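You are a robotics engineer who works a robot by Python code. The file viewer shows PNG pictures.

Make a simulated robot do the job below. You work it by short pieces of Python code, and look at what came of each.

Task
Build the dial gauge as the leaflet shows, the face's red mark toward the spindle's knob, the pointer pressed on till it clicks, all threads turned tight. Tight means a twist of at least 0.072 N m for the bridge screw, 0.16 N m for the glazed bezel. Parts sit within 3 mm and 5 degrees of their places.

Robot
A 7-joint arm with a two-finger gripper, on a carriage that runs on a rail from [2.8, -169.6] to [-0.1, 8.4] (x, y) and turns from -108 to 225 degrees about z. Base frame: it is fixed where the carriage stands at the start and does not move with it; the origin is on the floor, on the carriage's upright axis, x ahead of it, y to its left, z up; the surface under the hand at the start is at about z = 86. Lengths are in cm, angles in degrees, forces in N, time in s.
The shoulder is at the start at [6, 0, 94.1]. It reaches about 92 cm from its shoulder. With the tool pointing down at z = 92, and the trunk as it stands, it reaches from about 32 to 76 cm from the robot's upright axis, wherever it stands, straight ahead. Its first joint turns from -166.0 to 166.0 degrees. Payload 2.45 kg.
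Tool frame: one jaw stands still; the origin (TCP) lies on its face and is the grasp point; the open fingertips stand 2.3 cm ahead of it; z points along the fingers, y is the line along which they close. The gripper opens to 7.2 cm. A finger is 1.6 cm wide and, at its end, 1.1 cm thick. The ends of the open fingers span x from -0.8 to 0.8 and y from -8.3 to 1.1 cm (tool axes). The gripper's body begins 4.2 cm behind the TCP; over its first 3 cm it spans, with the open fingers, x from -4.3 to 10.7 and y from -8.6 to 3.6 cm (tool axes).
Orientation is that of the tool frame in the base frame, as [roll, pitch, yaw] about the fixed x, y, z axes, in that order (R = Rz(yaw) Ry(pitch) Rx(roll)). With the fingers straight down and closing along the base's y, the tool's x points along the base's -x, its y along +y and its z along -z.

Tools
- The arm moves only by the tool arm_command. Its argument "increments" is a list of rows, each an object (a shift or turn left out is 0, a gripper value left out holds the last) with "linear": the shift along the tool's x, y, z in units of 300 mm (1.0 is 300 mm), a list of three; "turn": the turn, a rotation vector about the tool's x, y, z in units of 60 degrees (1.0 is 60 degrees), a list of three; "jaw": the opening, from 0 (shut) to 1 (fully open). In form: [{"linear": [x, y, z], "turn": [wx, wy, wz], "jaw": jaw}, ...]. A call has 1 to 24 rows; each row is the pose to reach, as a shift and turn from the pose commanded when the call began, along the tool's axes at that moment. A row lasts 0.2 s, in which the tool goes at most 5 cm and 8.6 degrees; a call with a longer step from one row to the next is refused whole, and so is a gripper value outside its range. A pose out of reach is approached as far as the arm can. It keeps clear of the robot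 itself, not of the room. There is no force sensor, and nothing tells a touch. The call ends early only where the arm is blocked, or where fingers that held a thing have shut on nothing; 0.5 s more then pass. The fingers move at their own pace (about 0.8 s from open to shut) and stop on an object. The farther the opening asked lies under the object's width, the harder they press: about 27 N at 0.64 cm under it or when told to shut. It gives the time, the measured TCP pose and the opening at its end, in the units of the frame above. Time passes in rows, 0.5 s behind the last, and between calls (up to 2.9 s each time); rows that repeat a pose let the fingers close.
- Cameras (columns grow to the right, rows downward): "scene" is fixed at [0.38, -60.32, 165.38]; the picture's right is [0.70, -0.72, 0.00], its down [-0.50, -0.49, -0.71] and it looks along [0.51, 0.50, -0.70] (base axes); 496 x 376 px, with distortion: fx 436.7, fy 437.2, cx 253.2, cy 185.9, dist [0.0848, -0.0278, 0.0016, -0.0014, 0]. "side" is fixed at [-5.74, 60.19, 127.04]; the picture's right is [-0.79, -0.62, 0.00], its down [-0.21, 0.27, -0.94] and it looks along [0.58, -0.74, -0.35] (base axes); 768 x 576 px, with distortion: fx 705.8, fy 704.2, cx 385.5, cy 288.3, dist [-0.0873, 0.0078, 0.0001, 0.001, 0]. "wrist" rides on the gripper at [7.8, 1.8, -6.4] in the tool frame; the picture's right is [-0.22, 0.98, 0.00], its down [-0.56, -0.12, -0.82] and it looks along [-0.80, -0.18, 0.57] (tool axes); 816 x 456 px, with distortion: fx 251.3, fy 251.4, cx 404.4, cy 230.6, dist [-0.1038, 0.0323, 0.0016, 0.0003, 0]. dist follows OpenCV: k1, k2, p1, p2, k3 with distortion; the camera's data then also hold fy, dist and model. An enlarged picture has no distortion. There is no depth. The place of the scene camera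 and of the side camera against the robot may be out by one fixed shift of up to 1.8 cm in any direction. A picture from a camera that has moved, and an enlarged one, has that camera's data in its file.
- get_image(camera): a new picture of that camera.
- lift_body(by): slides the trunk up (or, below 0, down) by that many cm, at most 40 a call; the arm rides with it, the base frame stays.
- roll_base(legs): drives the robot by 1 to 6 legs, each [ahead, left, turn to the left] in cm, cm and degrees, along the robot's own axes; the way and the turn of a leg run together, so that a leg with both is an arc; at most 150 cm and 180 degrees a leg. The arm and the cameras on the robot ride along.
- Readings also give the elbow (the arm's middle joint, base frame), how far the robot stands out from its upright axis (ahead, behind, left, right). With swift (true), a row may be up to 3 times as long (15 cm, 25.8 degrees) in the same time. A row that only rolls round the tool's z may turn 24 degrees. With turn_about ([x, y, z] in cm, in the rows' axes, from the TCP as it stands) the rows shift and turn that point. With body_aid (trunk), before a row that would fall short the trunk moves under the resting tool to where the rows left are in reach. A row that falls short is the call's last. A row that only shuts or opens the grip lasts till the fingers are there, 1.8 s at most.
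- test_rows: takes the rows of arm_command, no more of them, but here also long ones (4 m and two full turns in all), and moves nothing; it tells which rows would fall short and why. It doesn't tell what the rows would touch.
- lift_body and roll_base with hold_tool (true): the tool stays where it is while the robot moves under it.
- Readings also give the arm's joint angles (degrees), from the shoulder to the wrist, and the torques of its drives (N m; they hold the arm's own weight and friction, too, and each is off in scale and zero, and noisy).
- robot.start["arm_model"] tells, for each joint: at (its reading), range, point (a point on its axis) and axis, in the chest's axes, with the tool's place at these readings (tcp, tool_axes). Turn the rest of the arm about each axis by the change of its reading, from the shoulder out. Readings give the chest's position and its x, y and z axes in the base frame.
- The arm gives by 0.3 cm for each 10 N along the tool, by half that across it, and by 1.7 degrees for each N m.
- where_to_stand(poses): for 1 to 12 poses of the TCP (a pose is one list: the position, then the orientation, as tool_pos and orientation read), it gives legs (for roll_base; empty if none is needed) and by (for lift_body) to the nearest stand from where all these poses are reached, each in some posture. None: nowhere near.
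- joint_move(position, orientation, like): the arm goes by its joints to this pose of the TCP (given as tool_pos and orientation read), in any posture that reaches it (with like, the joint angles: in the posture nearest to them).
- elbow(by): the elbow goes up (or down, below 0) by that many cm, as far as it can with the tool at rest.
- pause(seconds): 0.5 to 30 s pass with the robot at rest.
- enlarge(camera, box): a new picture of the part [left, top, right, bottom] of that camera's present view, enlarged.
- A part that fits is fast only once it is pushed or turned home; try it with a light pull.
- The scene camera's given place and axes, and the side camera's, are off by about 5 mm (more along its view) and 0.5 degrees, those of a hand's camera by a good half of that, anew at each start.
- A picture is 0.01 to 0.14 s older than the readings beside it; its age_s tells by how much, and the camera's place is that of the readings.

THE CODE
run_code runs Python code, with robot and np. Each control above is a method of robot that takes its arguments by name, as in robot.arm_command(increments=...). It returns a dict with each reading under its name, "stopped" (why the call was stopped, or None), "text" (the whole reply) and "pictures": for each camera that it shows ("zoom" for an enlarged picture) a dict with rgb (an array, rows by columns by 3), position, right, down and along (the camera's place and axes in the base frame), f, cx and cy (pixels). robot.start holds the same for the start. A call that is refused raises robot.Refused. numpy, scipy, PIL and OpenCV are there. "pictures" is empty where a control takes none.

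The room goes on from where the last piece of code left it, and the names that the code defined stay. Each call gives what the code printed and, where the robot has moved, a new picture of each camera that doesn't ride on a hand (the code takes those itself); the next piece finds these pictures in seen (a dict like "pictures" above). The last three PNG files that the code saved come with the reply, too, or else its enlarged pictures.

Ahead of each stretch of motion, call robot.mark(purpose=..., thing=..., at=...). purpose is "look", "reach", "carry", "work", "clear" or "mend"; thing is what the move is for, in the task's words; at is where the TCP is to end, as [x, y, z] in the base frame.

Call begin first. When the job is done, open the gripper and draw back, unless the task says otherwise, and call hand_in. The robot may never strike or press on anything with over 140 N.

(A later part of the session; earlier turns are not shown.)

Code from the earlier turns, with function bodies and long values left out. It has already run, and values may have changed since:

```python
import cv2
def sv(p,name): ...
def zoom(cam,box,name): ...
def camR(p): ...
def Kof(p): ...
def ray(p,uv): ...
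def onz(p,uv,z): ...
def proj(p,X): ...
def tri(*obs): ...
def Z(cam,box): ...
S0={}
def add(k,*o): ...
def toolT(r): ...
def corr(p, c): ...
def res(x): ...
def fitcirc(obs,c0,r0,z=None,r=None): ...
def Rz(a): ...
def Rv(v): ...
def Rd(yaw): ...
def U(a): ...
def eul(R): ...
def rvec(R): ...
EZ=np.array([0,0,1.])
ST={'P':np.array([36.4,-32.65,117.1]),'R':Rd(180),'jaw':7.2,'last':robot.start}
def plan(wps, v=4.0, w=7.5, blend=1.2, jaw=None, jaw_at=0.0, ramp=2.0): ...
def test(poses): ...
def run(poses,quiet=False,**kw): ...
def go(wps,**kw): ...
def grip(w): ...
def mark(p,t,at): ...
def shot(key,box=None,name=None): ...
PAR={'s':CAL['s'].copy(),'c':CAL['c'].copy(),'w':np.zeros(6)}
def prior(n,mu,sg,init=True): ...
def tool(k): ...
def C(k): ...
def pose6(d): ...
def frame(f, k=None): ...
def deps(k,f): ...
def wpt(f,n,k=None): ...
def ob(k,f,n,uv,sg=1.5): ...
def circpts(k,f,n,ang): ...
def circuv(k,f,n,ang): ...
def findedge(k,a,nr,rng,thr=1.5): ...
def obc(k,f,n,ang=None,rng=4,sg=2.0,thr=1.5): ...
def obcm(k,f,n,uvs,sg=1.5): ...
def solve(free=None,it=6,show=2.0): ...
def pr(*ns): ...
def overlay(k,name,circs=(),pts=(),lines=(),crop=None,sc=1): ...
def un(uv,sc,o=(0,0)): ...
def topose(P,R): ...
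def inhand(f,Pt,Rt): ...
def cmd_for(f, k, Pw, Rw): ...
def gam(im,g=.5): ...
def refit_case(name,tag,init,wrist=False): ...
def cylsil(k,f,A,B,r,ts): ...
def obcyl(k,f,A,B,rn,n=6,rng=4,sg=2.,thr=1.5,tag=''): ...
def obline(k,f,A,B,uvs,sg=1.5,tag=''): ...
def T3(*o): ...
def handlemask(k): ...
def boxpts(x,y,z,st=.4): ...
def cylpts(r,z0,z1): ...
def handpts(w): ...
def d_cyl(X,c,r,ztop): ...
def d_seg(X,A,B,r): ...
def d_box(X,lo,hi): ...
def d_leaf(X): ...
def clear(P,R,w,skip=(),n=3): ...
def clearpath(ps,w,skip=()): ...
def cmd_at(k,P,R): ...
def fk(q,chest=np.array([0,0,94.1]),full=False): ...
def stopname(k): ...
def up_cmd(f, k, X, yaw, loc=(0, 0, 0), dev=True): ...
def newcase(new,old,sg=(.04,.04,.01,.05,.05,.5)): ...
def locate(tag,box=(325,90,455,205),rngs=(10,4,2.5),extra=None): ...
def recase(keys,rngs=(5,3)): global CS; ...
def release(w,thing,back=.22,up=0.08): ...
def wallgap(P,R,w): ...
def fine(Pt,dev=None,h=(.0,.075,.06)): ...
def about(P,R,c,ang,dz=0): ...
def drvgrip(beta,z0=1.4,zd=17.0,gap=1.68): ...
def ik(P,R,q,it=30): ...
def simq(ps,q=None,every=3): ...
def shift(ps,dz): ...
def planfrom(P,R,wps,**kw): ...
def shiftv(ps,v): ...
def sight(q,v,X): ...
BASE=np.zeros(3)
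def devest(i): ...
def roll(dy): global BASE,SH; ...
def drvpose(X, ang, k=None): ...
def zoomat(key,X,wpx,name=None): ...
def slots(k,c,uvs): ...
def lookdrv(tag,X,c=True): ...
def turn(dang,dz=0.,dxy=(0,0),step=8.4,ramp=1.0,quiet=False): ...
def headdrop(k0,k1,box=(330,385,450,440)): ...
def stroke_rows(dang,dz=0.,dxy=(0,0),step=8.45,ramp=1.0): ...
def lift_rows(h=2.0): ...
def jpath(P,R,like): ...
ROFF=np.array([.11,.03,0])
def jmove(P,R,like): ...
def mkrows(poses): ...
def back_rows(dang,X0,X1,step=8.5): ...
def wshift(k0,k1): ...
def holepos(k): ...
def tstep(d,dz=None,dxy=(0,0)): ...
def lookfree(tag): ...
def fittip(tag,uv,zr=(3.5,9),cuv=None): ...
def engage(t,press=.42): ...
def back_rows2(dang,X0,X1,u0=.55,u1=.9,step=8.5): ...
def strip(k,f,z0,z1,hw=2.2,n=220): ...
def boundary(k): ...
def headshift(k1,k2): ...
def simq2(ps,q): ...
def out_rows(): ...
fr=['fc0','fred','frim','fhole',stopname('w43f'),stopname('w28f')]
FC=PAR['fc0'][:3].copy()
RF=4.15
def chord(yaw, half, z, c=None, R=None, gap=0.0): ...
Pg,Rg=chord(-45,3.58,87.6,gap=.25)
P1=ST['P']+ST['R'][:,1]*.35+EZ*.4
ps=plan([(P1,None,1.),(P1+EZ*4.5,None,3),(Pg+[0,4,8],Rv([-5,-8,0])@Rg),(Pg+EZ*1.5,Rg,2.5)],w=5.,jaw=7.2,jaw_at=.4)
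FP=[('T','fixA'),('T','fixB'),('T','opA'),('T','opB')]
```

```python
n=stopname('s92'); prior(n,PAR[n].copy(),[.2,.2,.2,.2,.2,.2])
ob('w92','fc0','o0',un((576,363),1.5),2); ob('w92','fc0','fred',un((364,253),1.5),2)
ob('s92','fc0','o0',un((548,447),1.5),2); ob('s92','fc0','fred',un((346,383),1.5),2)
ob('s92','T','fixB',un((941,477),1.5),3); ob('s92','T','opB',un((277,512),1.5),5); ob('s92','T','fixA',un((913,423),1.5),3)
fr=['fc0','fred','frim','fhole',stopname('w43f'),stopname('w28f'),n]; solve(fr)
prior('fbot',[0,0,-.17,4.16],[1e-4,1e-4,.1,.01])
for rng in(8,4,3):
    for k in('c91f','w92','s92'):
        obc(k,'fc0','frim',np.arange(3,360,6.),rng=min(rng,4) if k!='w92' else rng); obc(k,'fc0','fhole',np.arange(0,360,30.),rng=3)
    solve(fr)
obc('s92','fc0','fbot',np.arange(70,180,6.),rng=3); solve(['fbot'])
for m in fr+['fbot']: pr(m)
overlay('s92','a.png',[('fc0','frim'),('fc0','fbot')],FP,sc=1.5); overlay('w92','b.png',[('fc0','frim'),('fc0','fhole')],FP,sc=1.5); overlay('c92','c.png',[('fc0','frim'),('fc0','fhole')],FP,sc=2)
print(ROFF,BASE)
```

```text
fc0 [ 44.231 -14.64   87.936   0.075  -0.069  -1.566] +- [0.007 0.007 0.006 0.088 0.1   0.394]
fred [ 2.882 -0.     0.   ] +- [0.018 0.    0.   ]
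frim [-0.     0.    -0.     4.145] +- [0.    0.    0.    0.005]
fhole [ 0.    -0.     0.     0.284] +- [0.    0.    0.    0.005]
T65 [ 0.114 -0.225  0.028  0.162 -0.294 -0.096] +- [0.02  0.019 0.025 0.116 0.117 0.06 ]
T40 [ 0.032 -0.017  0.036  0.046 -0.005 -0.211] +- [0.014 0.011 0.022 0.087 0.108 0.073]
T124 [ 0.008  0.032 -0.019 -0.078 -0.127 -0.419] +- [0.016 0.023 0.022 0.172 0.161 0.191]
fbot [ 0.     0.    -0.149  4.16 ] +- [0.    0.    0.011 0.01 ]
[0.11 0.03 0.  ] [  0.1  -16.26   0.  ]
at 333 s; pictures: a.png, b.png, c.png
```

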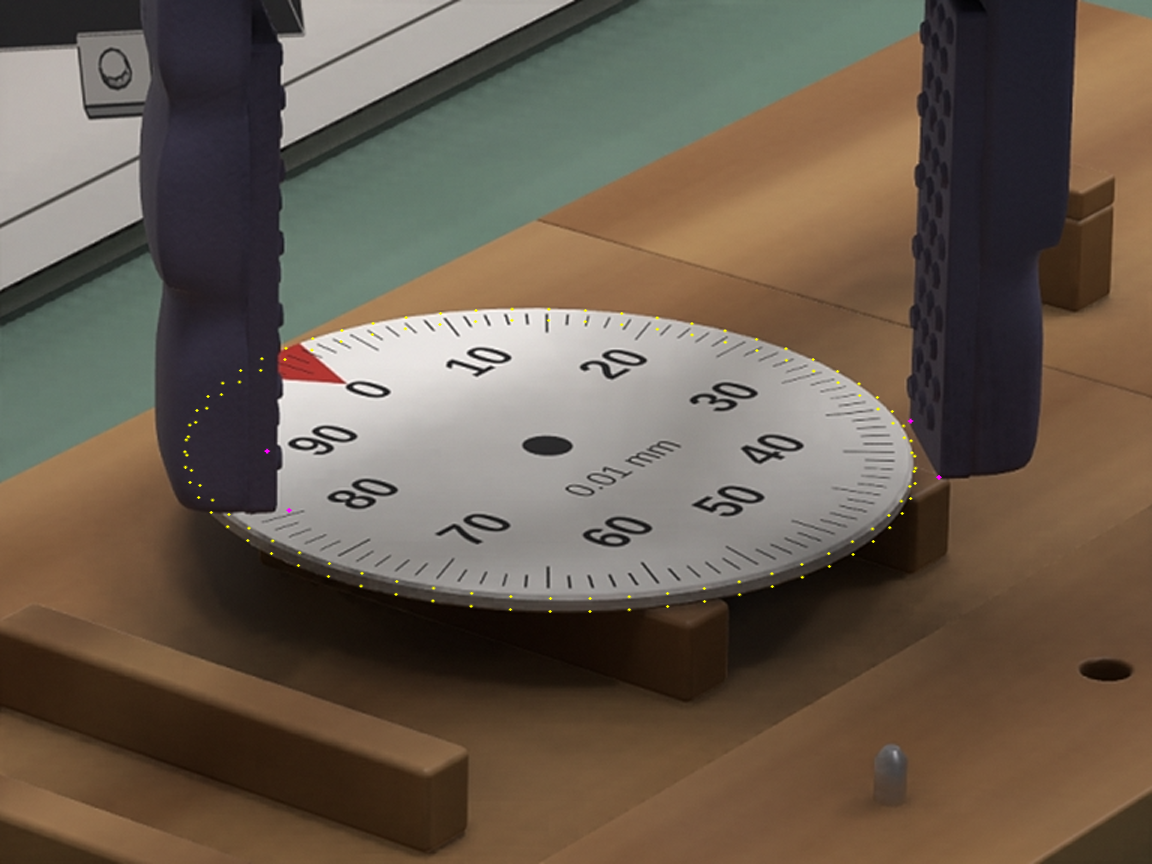

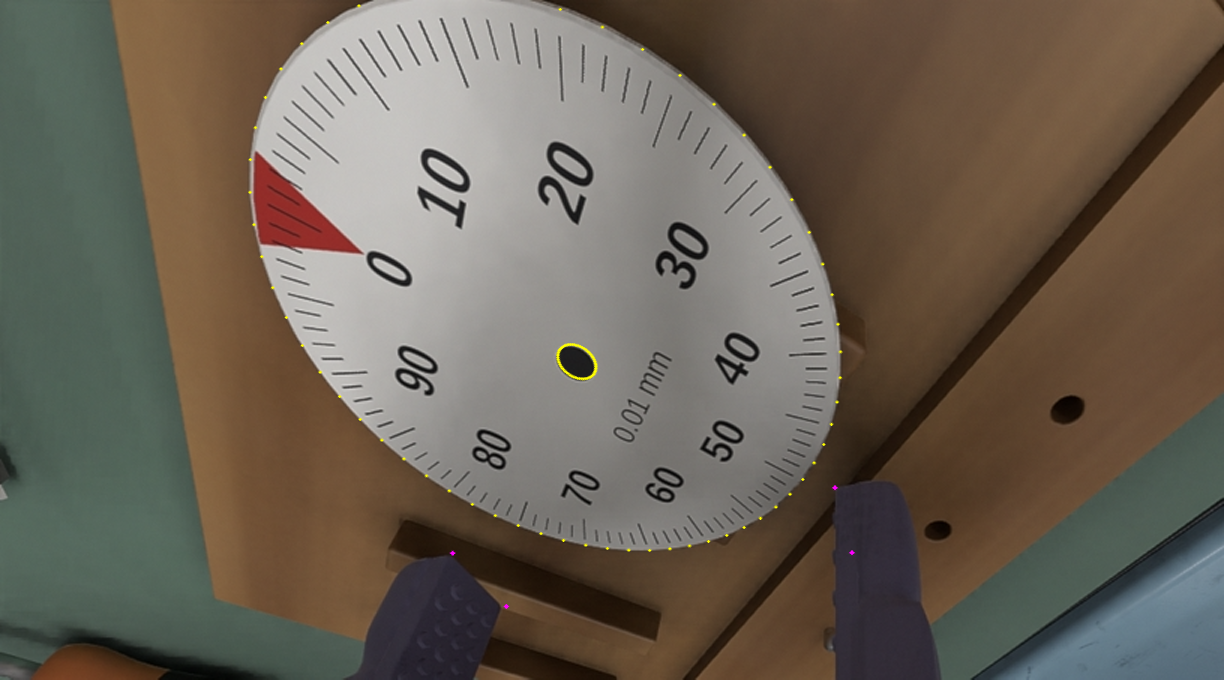

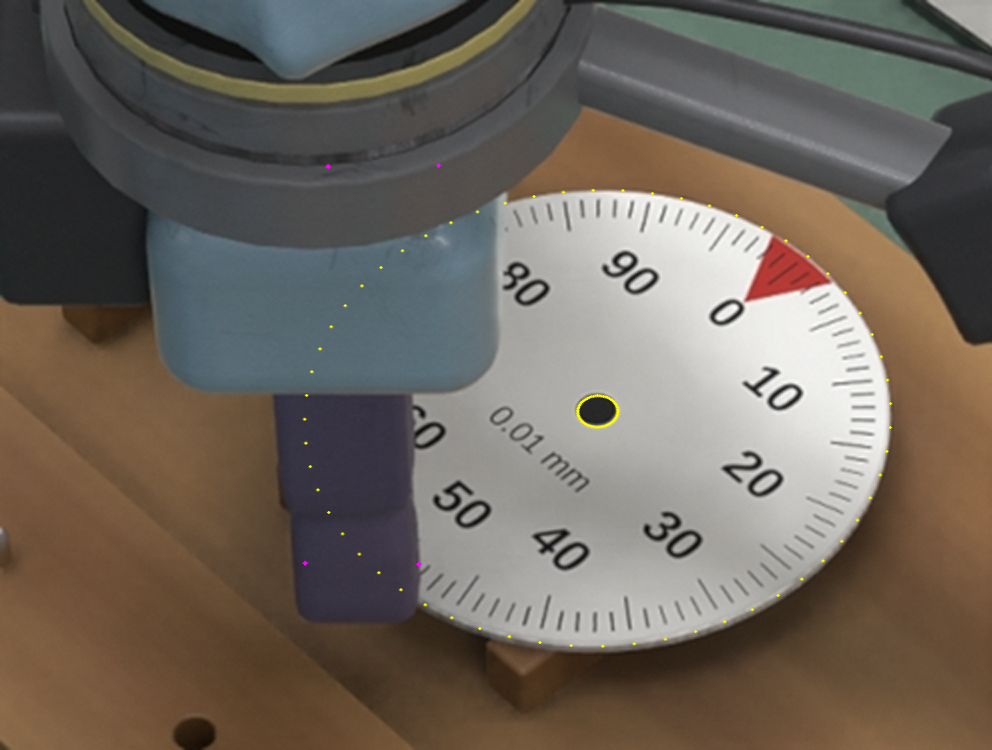

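```python
FC=PAR['fc0'][:3].copy(); RF=4.15
Pg,Rg=chord(-45.4,3.58,87.69,gap=.03); Pa,_=chord(-45.4,3.58,87.69,gap=.2)
Pc=fine(Pg); d=Pc-Pg; print(Pg,Pc); R=ST['R']
ps=[(Pa+d+EZ*.9,R,None),(Pa+d+EZ*.35,R,None),(Pa*.7+Pg*.3+d+EZ*.08,R,None),(Pc,R,None)]
run(ps)
def facelook(tag,f='fc0',X=None,sw=95):
    X=wpt(f,(0,0,0)) if X is None else X
    zoomat('s'+tag,X+EZ*.4,sw); zoomat('c'+tag,X+EZ*.4,62); shot('w'+tag,[170,0,470,260])
def faceshow(tag,f,extra=()):
    overlay('s'+tag,'a.png',[(f,'frim'),(f,'fhole')]+list(extra),FP,sc=1.5); overlay('w'+tag,'b.png',[(f,'frim'),(f,'fhole')]+list(extra),FP+[(f,'fred')],sc=1.5); overlay('c'+tag,'c.png',[(f,'frim'),(f,'fhole')]+list(extra),[(f,'fred')],sc=2)
facelook('93'); n=stopname('s93'); prior(n,PAR[n]+[.12,-.11,.02,0,0,0],[.1,.1,.1,.15,.15,.15]); solve([n])
for rng in(10,4,3):
    obc('w93','fc0','frim',np.arange(3,360,6.),rng=rng); obc('w93','fc0','fhole',np.arange(0,360,30.),rng=rng); solve([n])
pr(n); print(inhand('fc0',*tool('s93'))); faceshow('93','fc0')
```

```text
[ 39.625 -15.068  89.99 ] [ 39.593 -15.144  89.93 ]
cmd [ 39.593 -15.144  89.93 ] err [0.027 0.064 0.05 ] [-0.001 -0.141 -0.6  ] w 7.2 q [-1.3, 12.2, 1.0, 134.2, -10.4, 38.8, -141.9] tq [-0.98, -15.68, 2.44, -9.86, -0.08, -0.22, 0.26] n 4
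T125 [-0.009  0.    -0.027 -0.104 -0.107 -0.36 ] +- [0.011 0.016 0.02  0.135 0.133 0.149]
[ 2.901 -3.661  1.974  0.1    0.154 43.794]
at 334 s; pictures: scene, side, a.png, b.png, c.png
```

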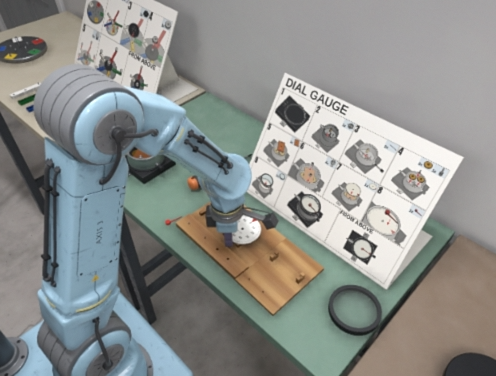

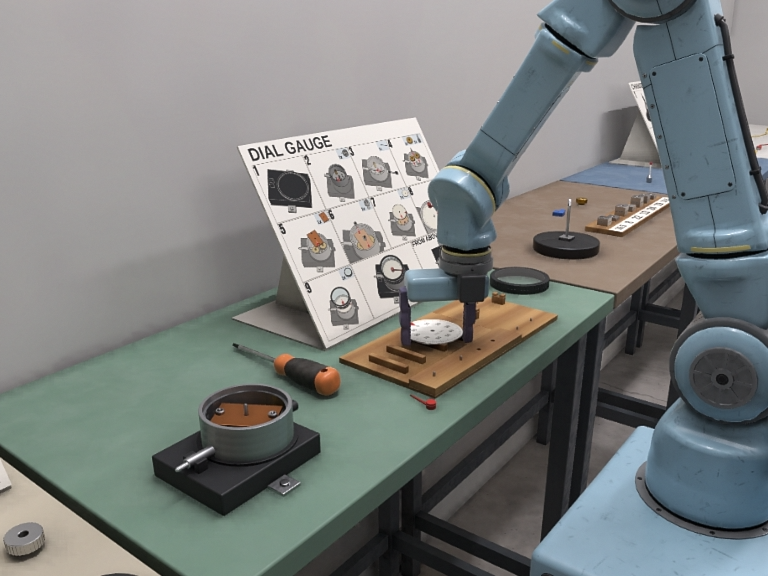

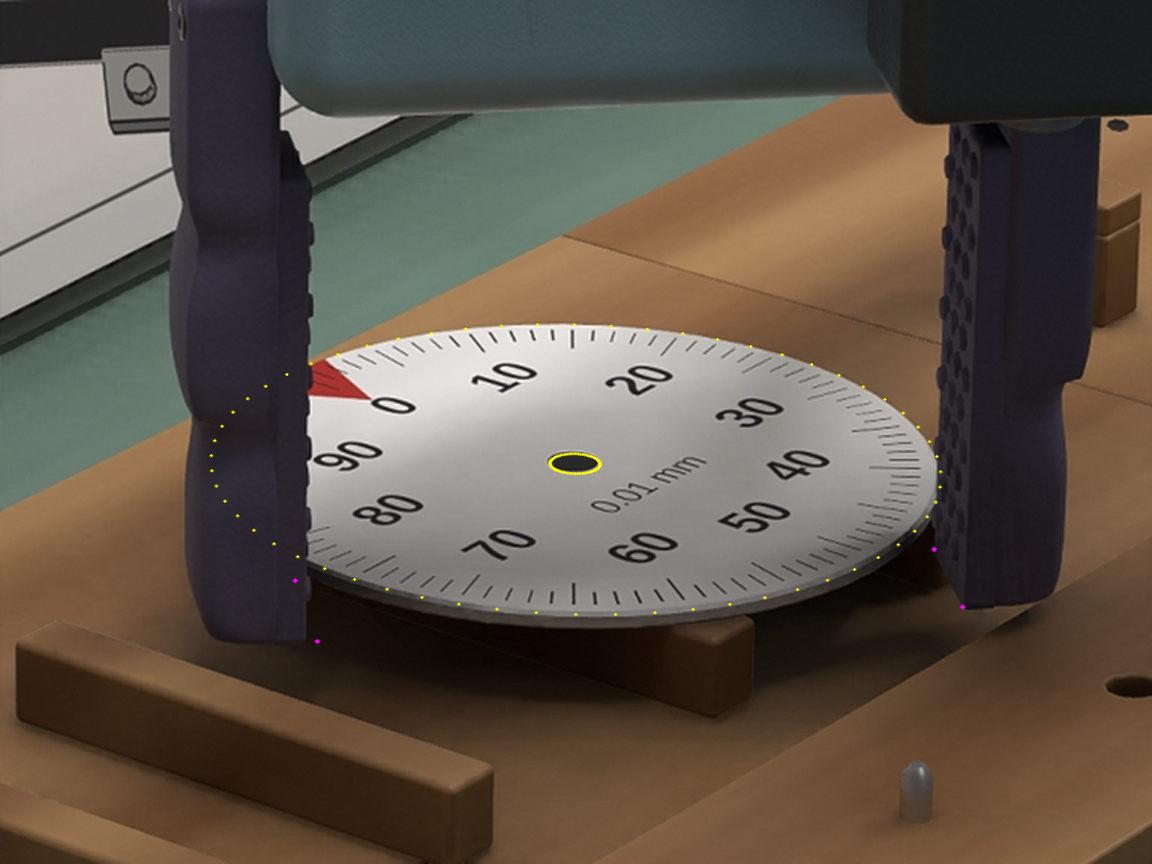

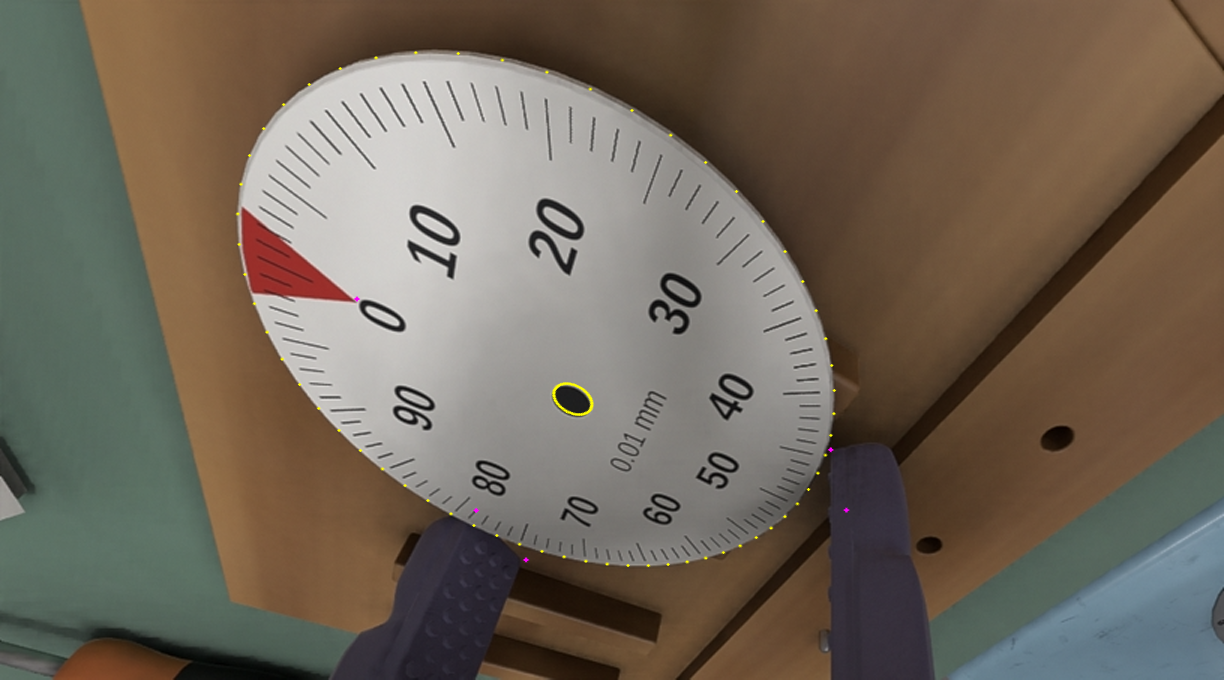

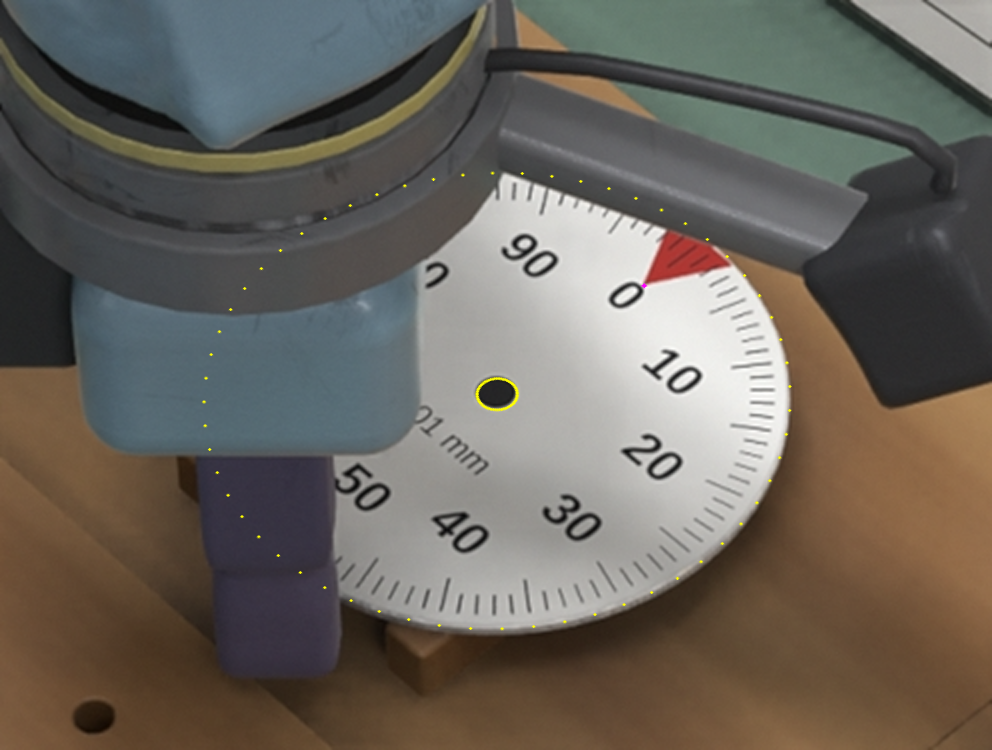

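```python
grip(6.8)
def fitface(tag,f,init,keys=None,sg=(.4,.3,.15,3,3,4),extra=()):
    prior(f,init.copy(),sg); k='w'+tag
    im=cv2.GaussianBlur(S0[k]['rgb'].astype(np.float32),(0,0),1)
    def holeuv(k):
        im=cv2.GaussianBlur(S0[k]['rgb'].astype(np.float32),(0,0),.8).mean(2); uv=proj(C(k),wpt(f,(0,0,0),k)); r=int(np.linalg.norm(proj(C(k),circpts(k,f,np.array([0,0,0,.85]),np.arange(0,360,30.)))-uv,axis=1).max())
        u,v=np.round(uv).astype(int); sub=im[max(0,v-r):v+r,max(0,u-r):u+r]; m=sub<.45*np.percentile(sub,80); n,l,st,c=cv2.connectedComponentsWithStats(m.astype(np.uint8)); i=1+st[1:,4].argmax(); return c[i]+[max(0,u-r),max(0,v-r)]
    keys=keys or [k]
    for k in keys: ob(k,f,'o0',holeuv(k),2)
    fr=[f]+list(extra); solve(fr,show=4)
    for rng in(10,5,3):
        for k in keys:
            obc(k,f,'frim',np.arange(3,360,6.),rng=rng if k[0]=='w' else rng*.6+1)
            rgb=S0[k]['rgb'].astype(np.float32); m=(rgb[...,0]>1.8*rgb[...,1])&(rgb[...,0]>1.8*rgb[...,2])&(rgb[...,1]<1.25*rgb[...,2])&(rgb[...,0]>60); v,u=np.nonzero(m)
            if len(u)>100:
                P,R=frame(f,k); H=cv2.findHomography(proj(C(k),circpts(k,f,'frim',np.arange(0,360,45.))),4.145*np.c_[np.cos(np.radians(np.arange(0,360,45.))),np.sin(np.radians(np.arange(0,360,45.)))])[0]
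                xy=cv2.perspectiveTransform(np.c_[u,v].astype(np.float64)[None],H)[0]; rr=np.linalg.norm(xy,axis=1); an=np.degrees(np.arctan2(xy[:,1],xy[:,0])); ok=(rr>2.9)&(rr<3.35)&(np.abs(an)<40)
                if ok.sum()>15:
                    a=np.median(an[ok]); ob(k,f,'fred',proj(C(k),wpt(f,Rz(a)@PAR['fred'],k)),1.5)
        solve(fr,show=4)
    pr(f)
facelook('94'); n=stopname('s94'); prior(n,PAR['T125'].copy(),[.04]*3+[.1]*3); PAR[n]=PAR['T125'].copy()
fitface('94','Hf1',inhand('fc0',*tool('s93'))); faceshow('94','Hf1')
```

```text
cmd [ 39.593 -15.144  89.93 ] err [0.027 0.054 0.06 ] [-0.001 -0.141 -0.6  ] w 6.78 q [-1.3, 12.2, 1.0, 134.2, -10.4, 38.8, -141.9] tq [-0.51, -14.91, 2.19, -9.51, -0.02, -0.2, 0.24] n 1
Hf1 [ 3.031 -3.412  2.035  0.616  0.576 46.004] +- [0.007 0.014 0.02  0.304 0.313 0.747]
at 335 s; pictures: scene, side, a.png, b.png, c.png
```

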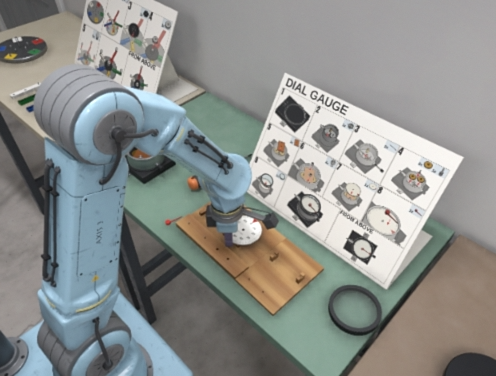

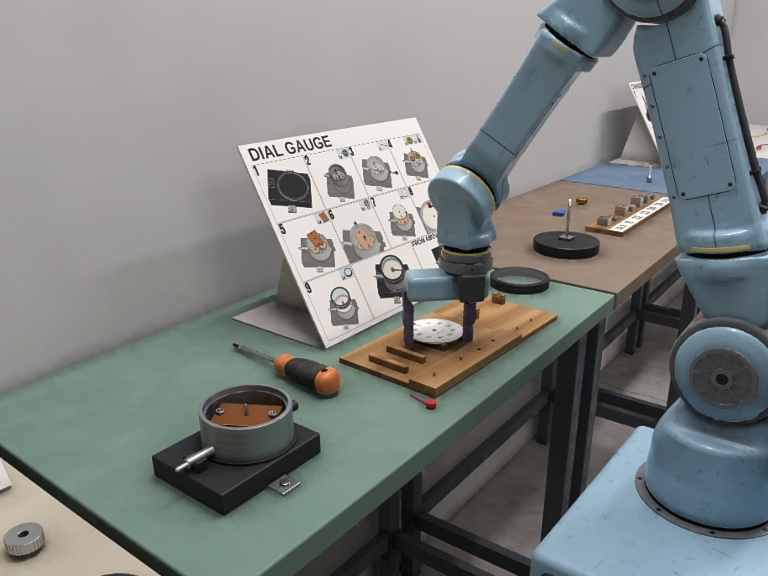

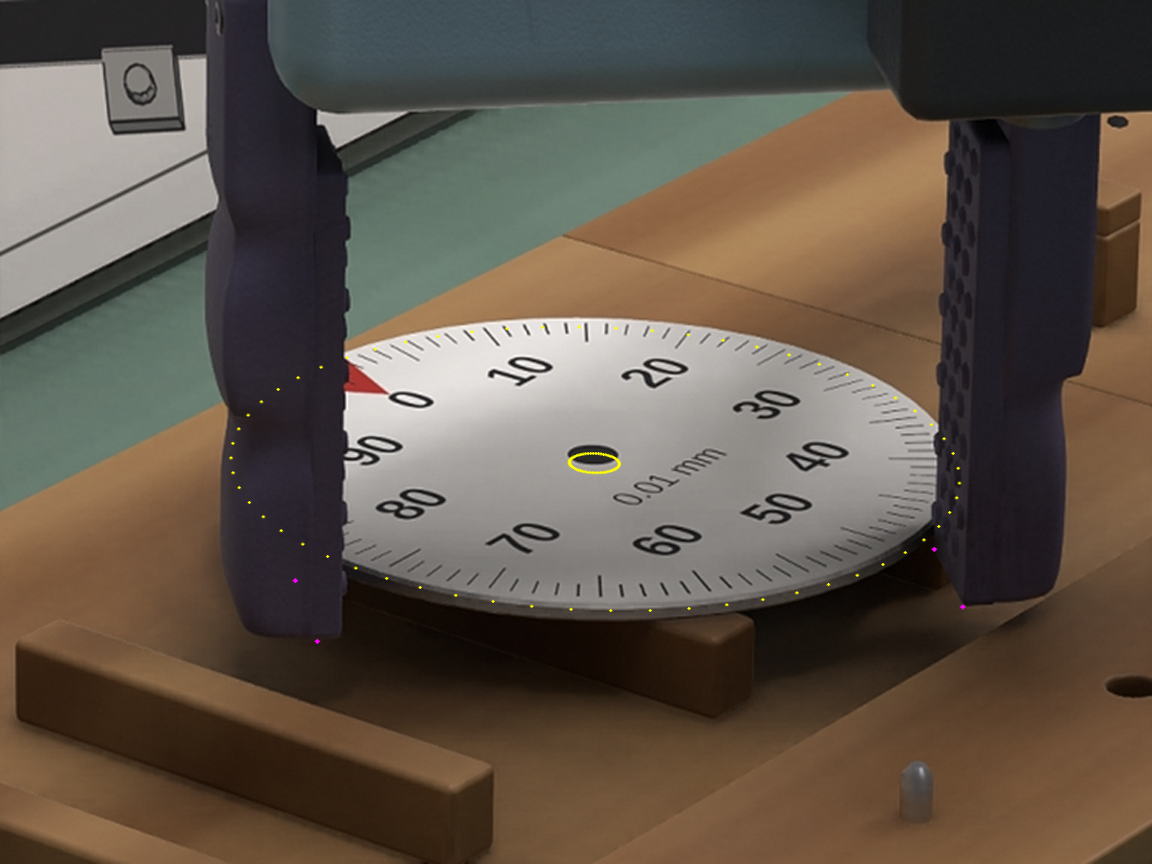

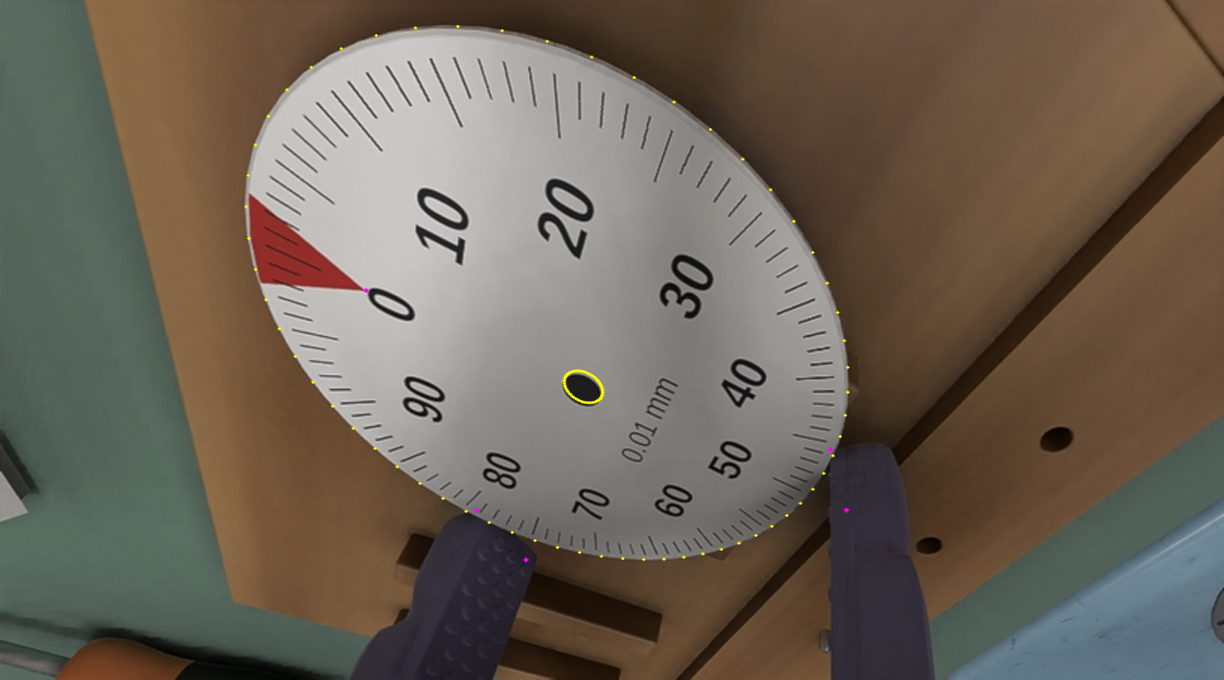

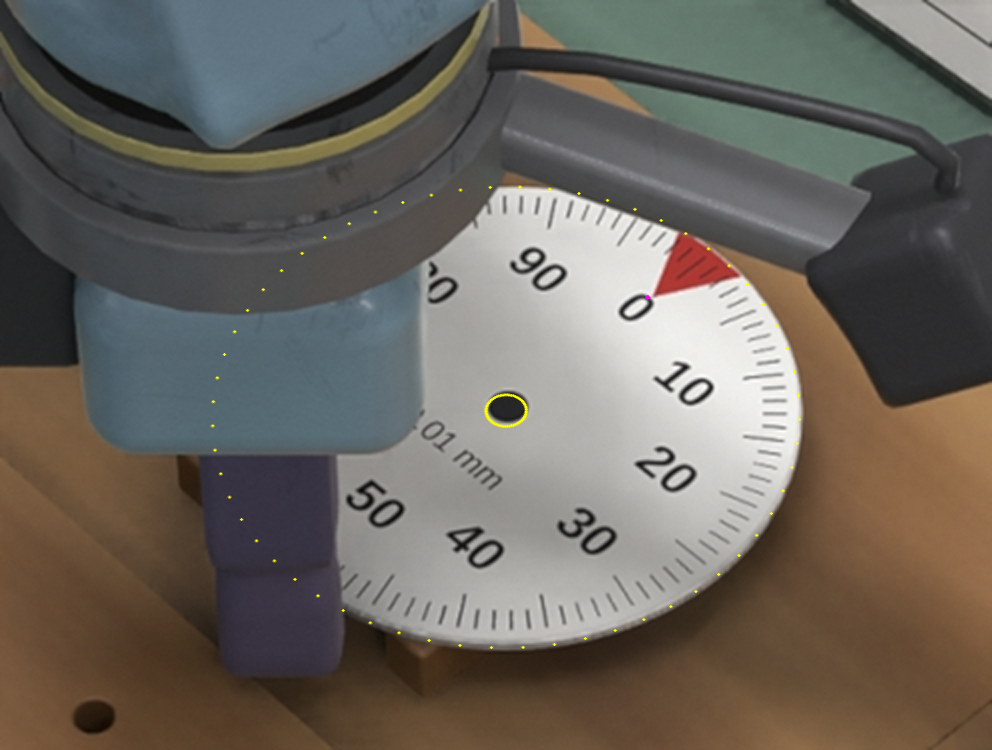

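```python
grip(6.5)
facelook('95'); n=stopname('s95'); prior(n,PAR['T125'].copy(),[.06]*3+[.1]*3); PAR[n]=PAR['T125'].copy()
fitface('95','Hf2',PAR['Hf1'].copy(),keys=['w95','s95','c95'],extra=[n]); pr(n); faceshow('95','Hf2')
```

```text
cmd [ 39.593 -15.144  89.93 ] err [0.027 0.064 0.05 ] [-0.001 -0.141 -0.6  ] w 6.47 q [-1.3, 12.2, 1.0, 134.2, -10.4, 38.8, -141.9] tq [-1.01, -14.84, 2.12, -9.29, -0.13, -0.24, 0.29] n 1
Hf2 [ 3.253 -3.264  2.009  0.299  0.204 46.624] +- [0.007 0.011 0.016 0.158 0.137 0.582]
T127 [-0.002 -0.047 -0.002 -0.131 -0.129 -0.373] +- [0.014 0.017 0.019 0.096 0.095 0.099]
at 335 s; pictures: scene, side, a.png, b.png, c.png
```

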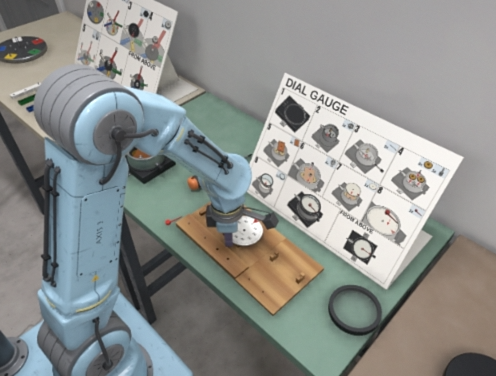

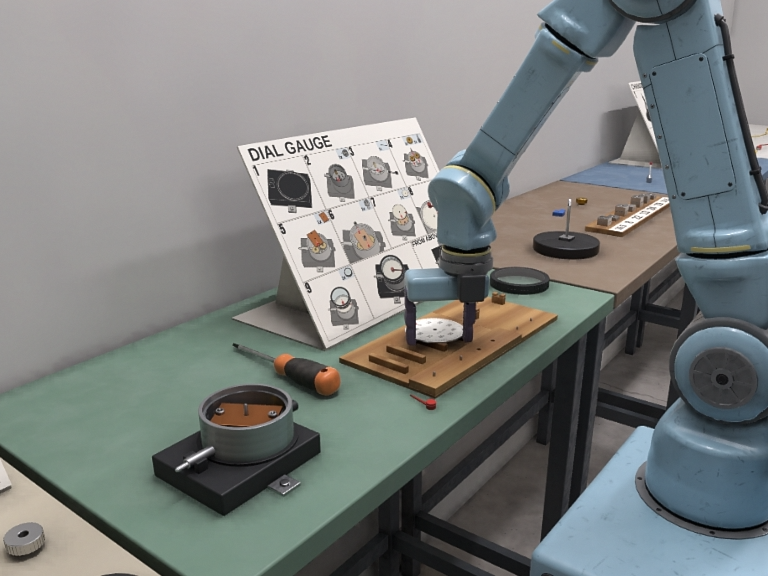

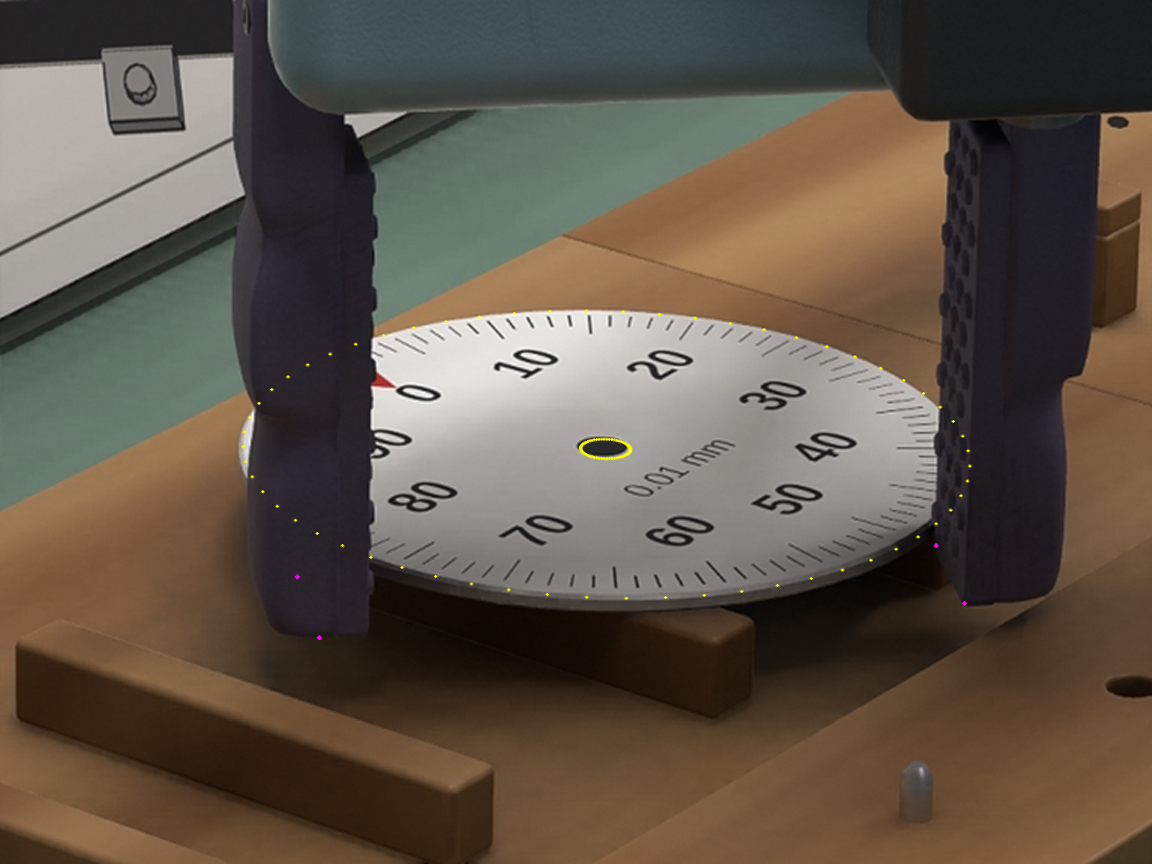

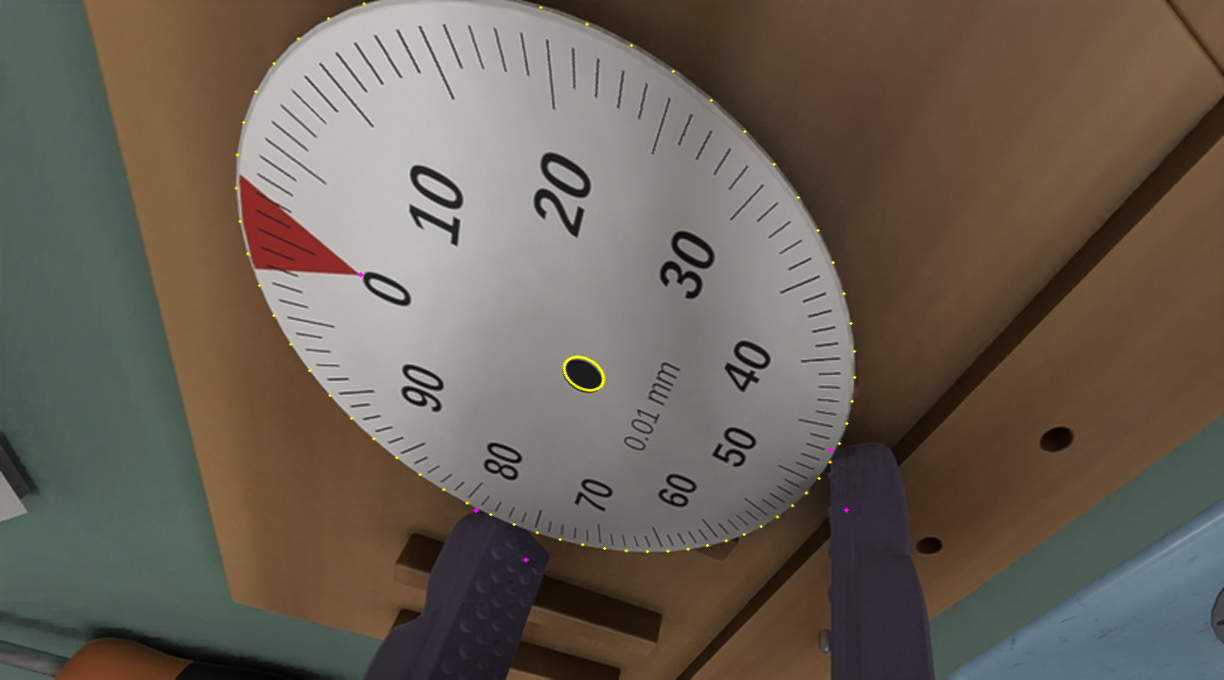

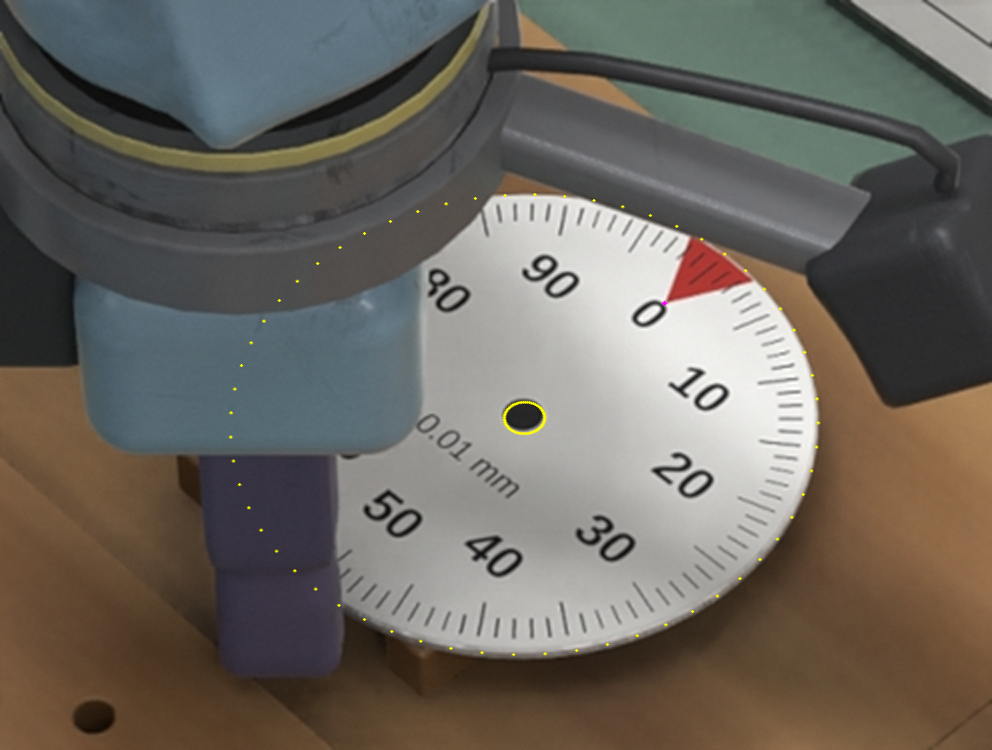

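```python
R=ST['R']; P0=ST['P'].copy(); T=lambda x,y,z=0:P0+R@np.array([x,y,z])
mark('mend','face',T(.9,.38))
run([(T(0,.15),R,7.2),(T(.15,.33),R,None),(T(.45,.38),R,None),(T(.7,.38),R,None),(T(.85,.38),R,None),(T(.9,.38),R,None)])
facelook('96','Hf2'); n=stopname('s96'); prior(n,PAR['T127'].copy(),[.1]*3+[.1]*3); PAR[n]=PAR['T127'].copy()
p=PAR['Hf2'].copy(); p[:2]=2.68,-3.6
fitface('96','Hf3',p,keys=['w96','s96','c96'],extra=[n]); pr(n); faceshow('96','Hf3'); h=PAR['Hf3']; print(np.hypot(h[0]-.8,h[1]),np.hypot(h[0]-.8,h[1]+7.2))
```

```text
cmd [ 39.96  -16.049  89.93 ] err [ 0.16   0.099 -0.02 ] [-0.001 -0.141 -0.6  ] w 7.19 q [0.1, 12.5, 0.7, 133.6, -10.4, 39.2, -143.7] tq [-0.95, -15.83, 1.82, -9.73, 0.0, -0.28, 0.27] n 6
Hf3 [ 2.737 -3.6    2.052  0.372  0.157 45.523] +- [0.007 0.013 0.017 0.157 0.133 0.558]
T128 [-0.014 -0.007  0.036 -0.169 -0.143 -0.376] +- [0.015 0.018 0.021 0.096 0.095 0.099]
4.087900869620207 4.087871044709834
at 337 s; pictures: scene, side, a.png, b.png, c.png
```

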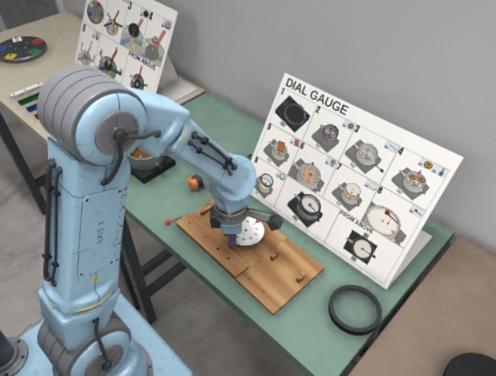

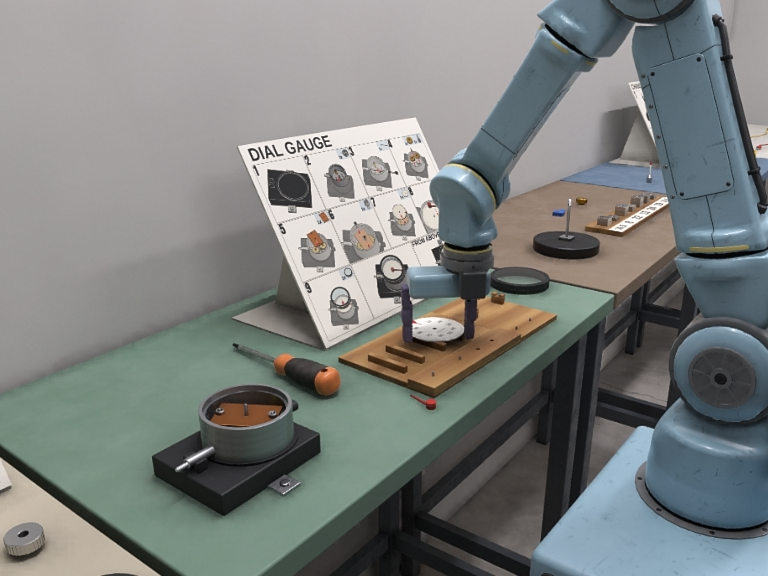

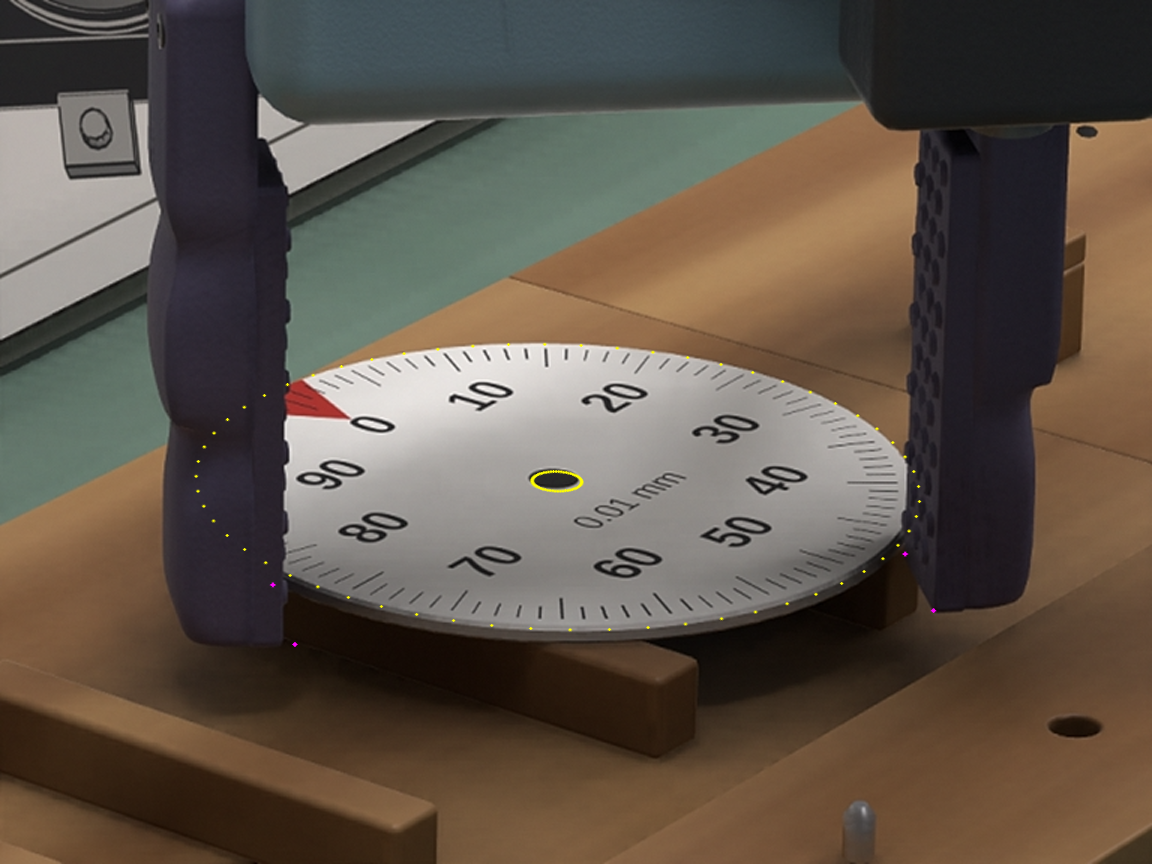

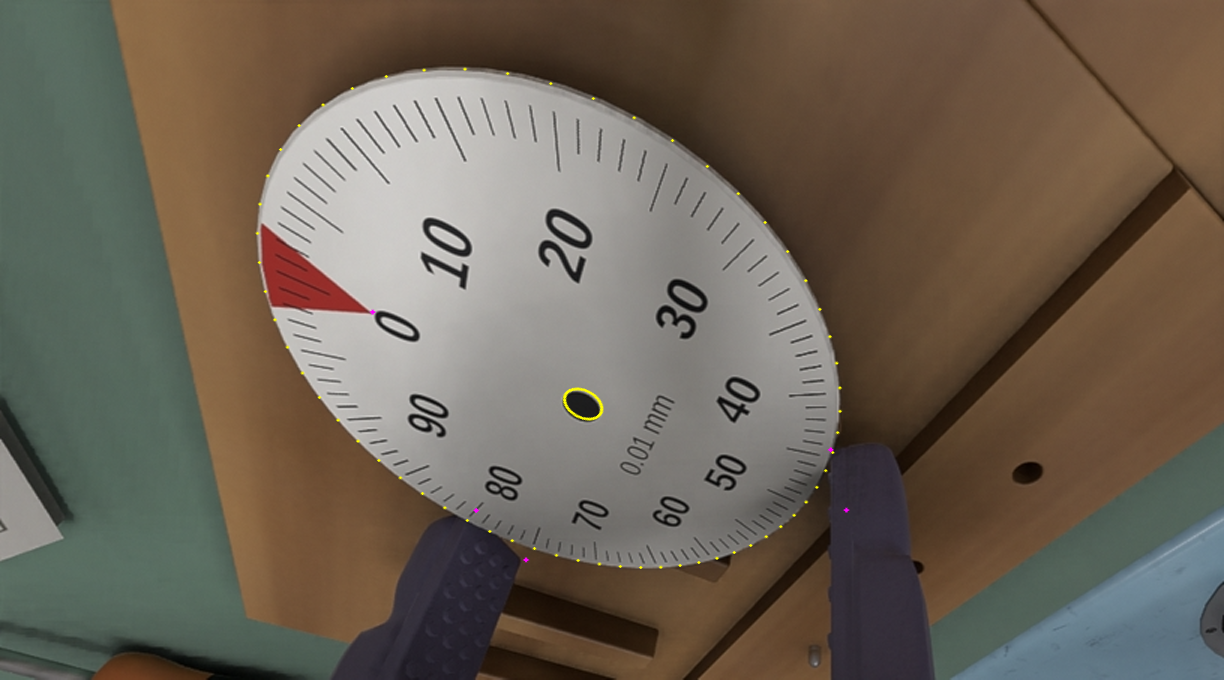

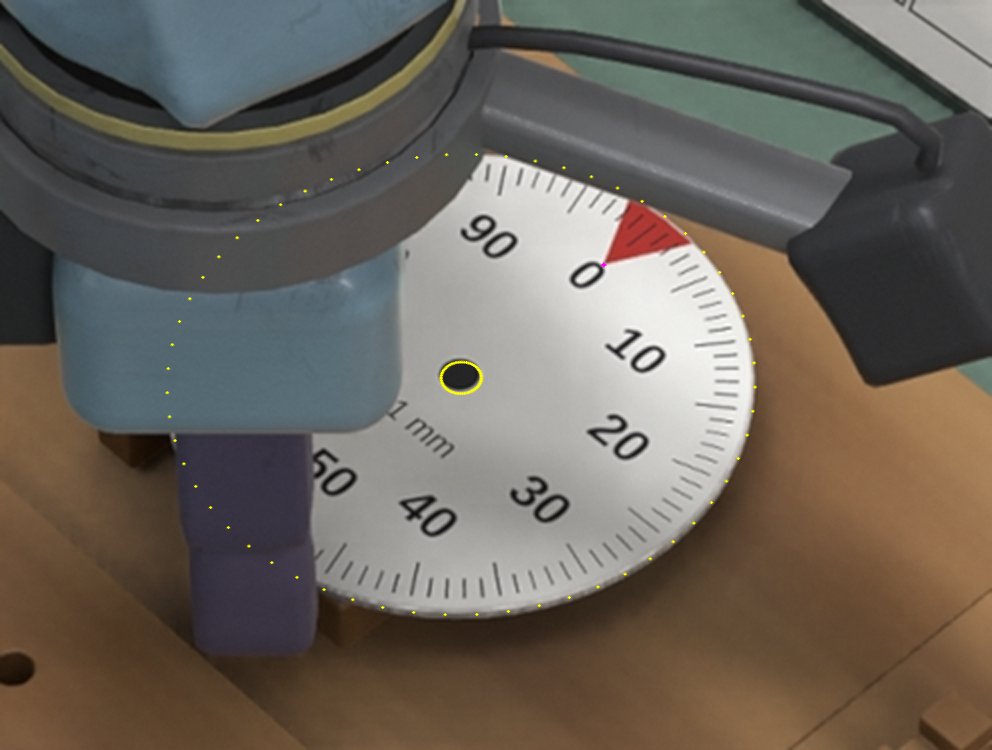

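```python
grip(6.88)
facelook('97','Hf3'); n=stopname('s97'); prior(n,PAR['T128'].copy(),[.02]*3+[.05]*3); PAR[n]=PAR['T128'].copy()
fitface('97','Hf4',PAR['Hf3'].copy(),keys=['w97','s97','c97'],extra=[n]); pr(n); faceshow('97','Hf4'); h=PAR['Hf4']; print(np.hypot(h[0]-.8,h[1]),np.hypot(h[0]-.8,h[1]+ST['last']['gripper_width']))
```

```text
cmd [ 39.96  -16.049  89.93 ] err [ 0.16   0.089 -0.02 ] [-0.001 -0.141 -0.6  ] w 6.89 q [0.1, 12.5, 0.7, 133.6, -10.4, 39.2, -143.7] tq [-1.11, -15.47, 2.11, -9.39, -0.09, -0.2, 0.33] n 1
Hf4 [ 2.959 -3.439  2.051  0.44   0.165 45.154] +- [0.006 0.01  0.013 0.137 0.11  0.533]
T129 [-0.018 -0.033  0.04  -0.18  -0.148 -0.391] +- [0.012 0.012 0.014 0.049 0.048 0.049]
4.060817096907429 4.07082314631808
at 338 s; pictures: scene, side, a.png, b.png, c.png
```

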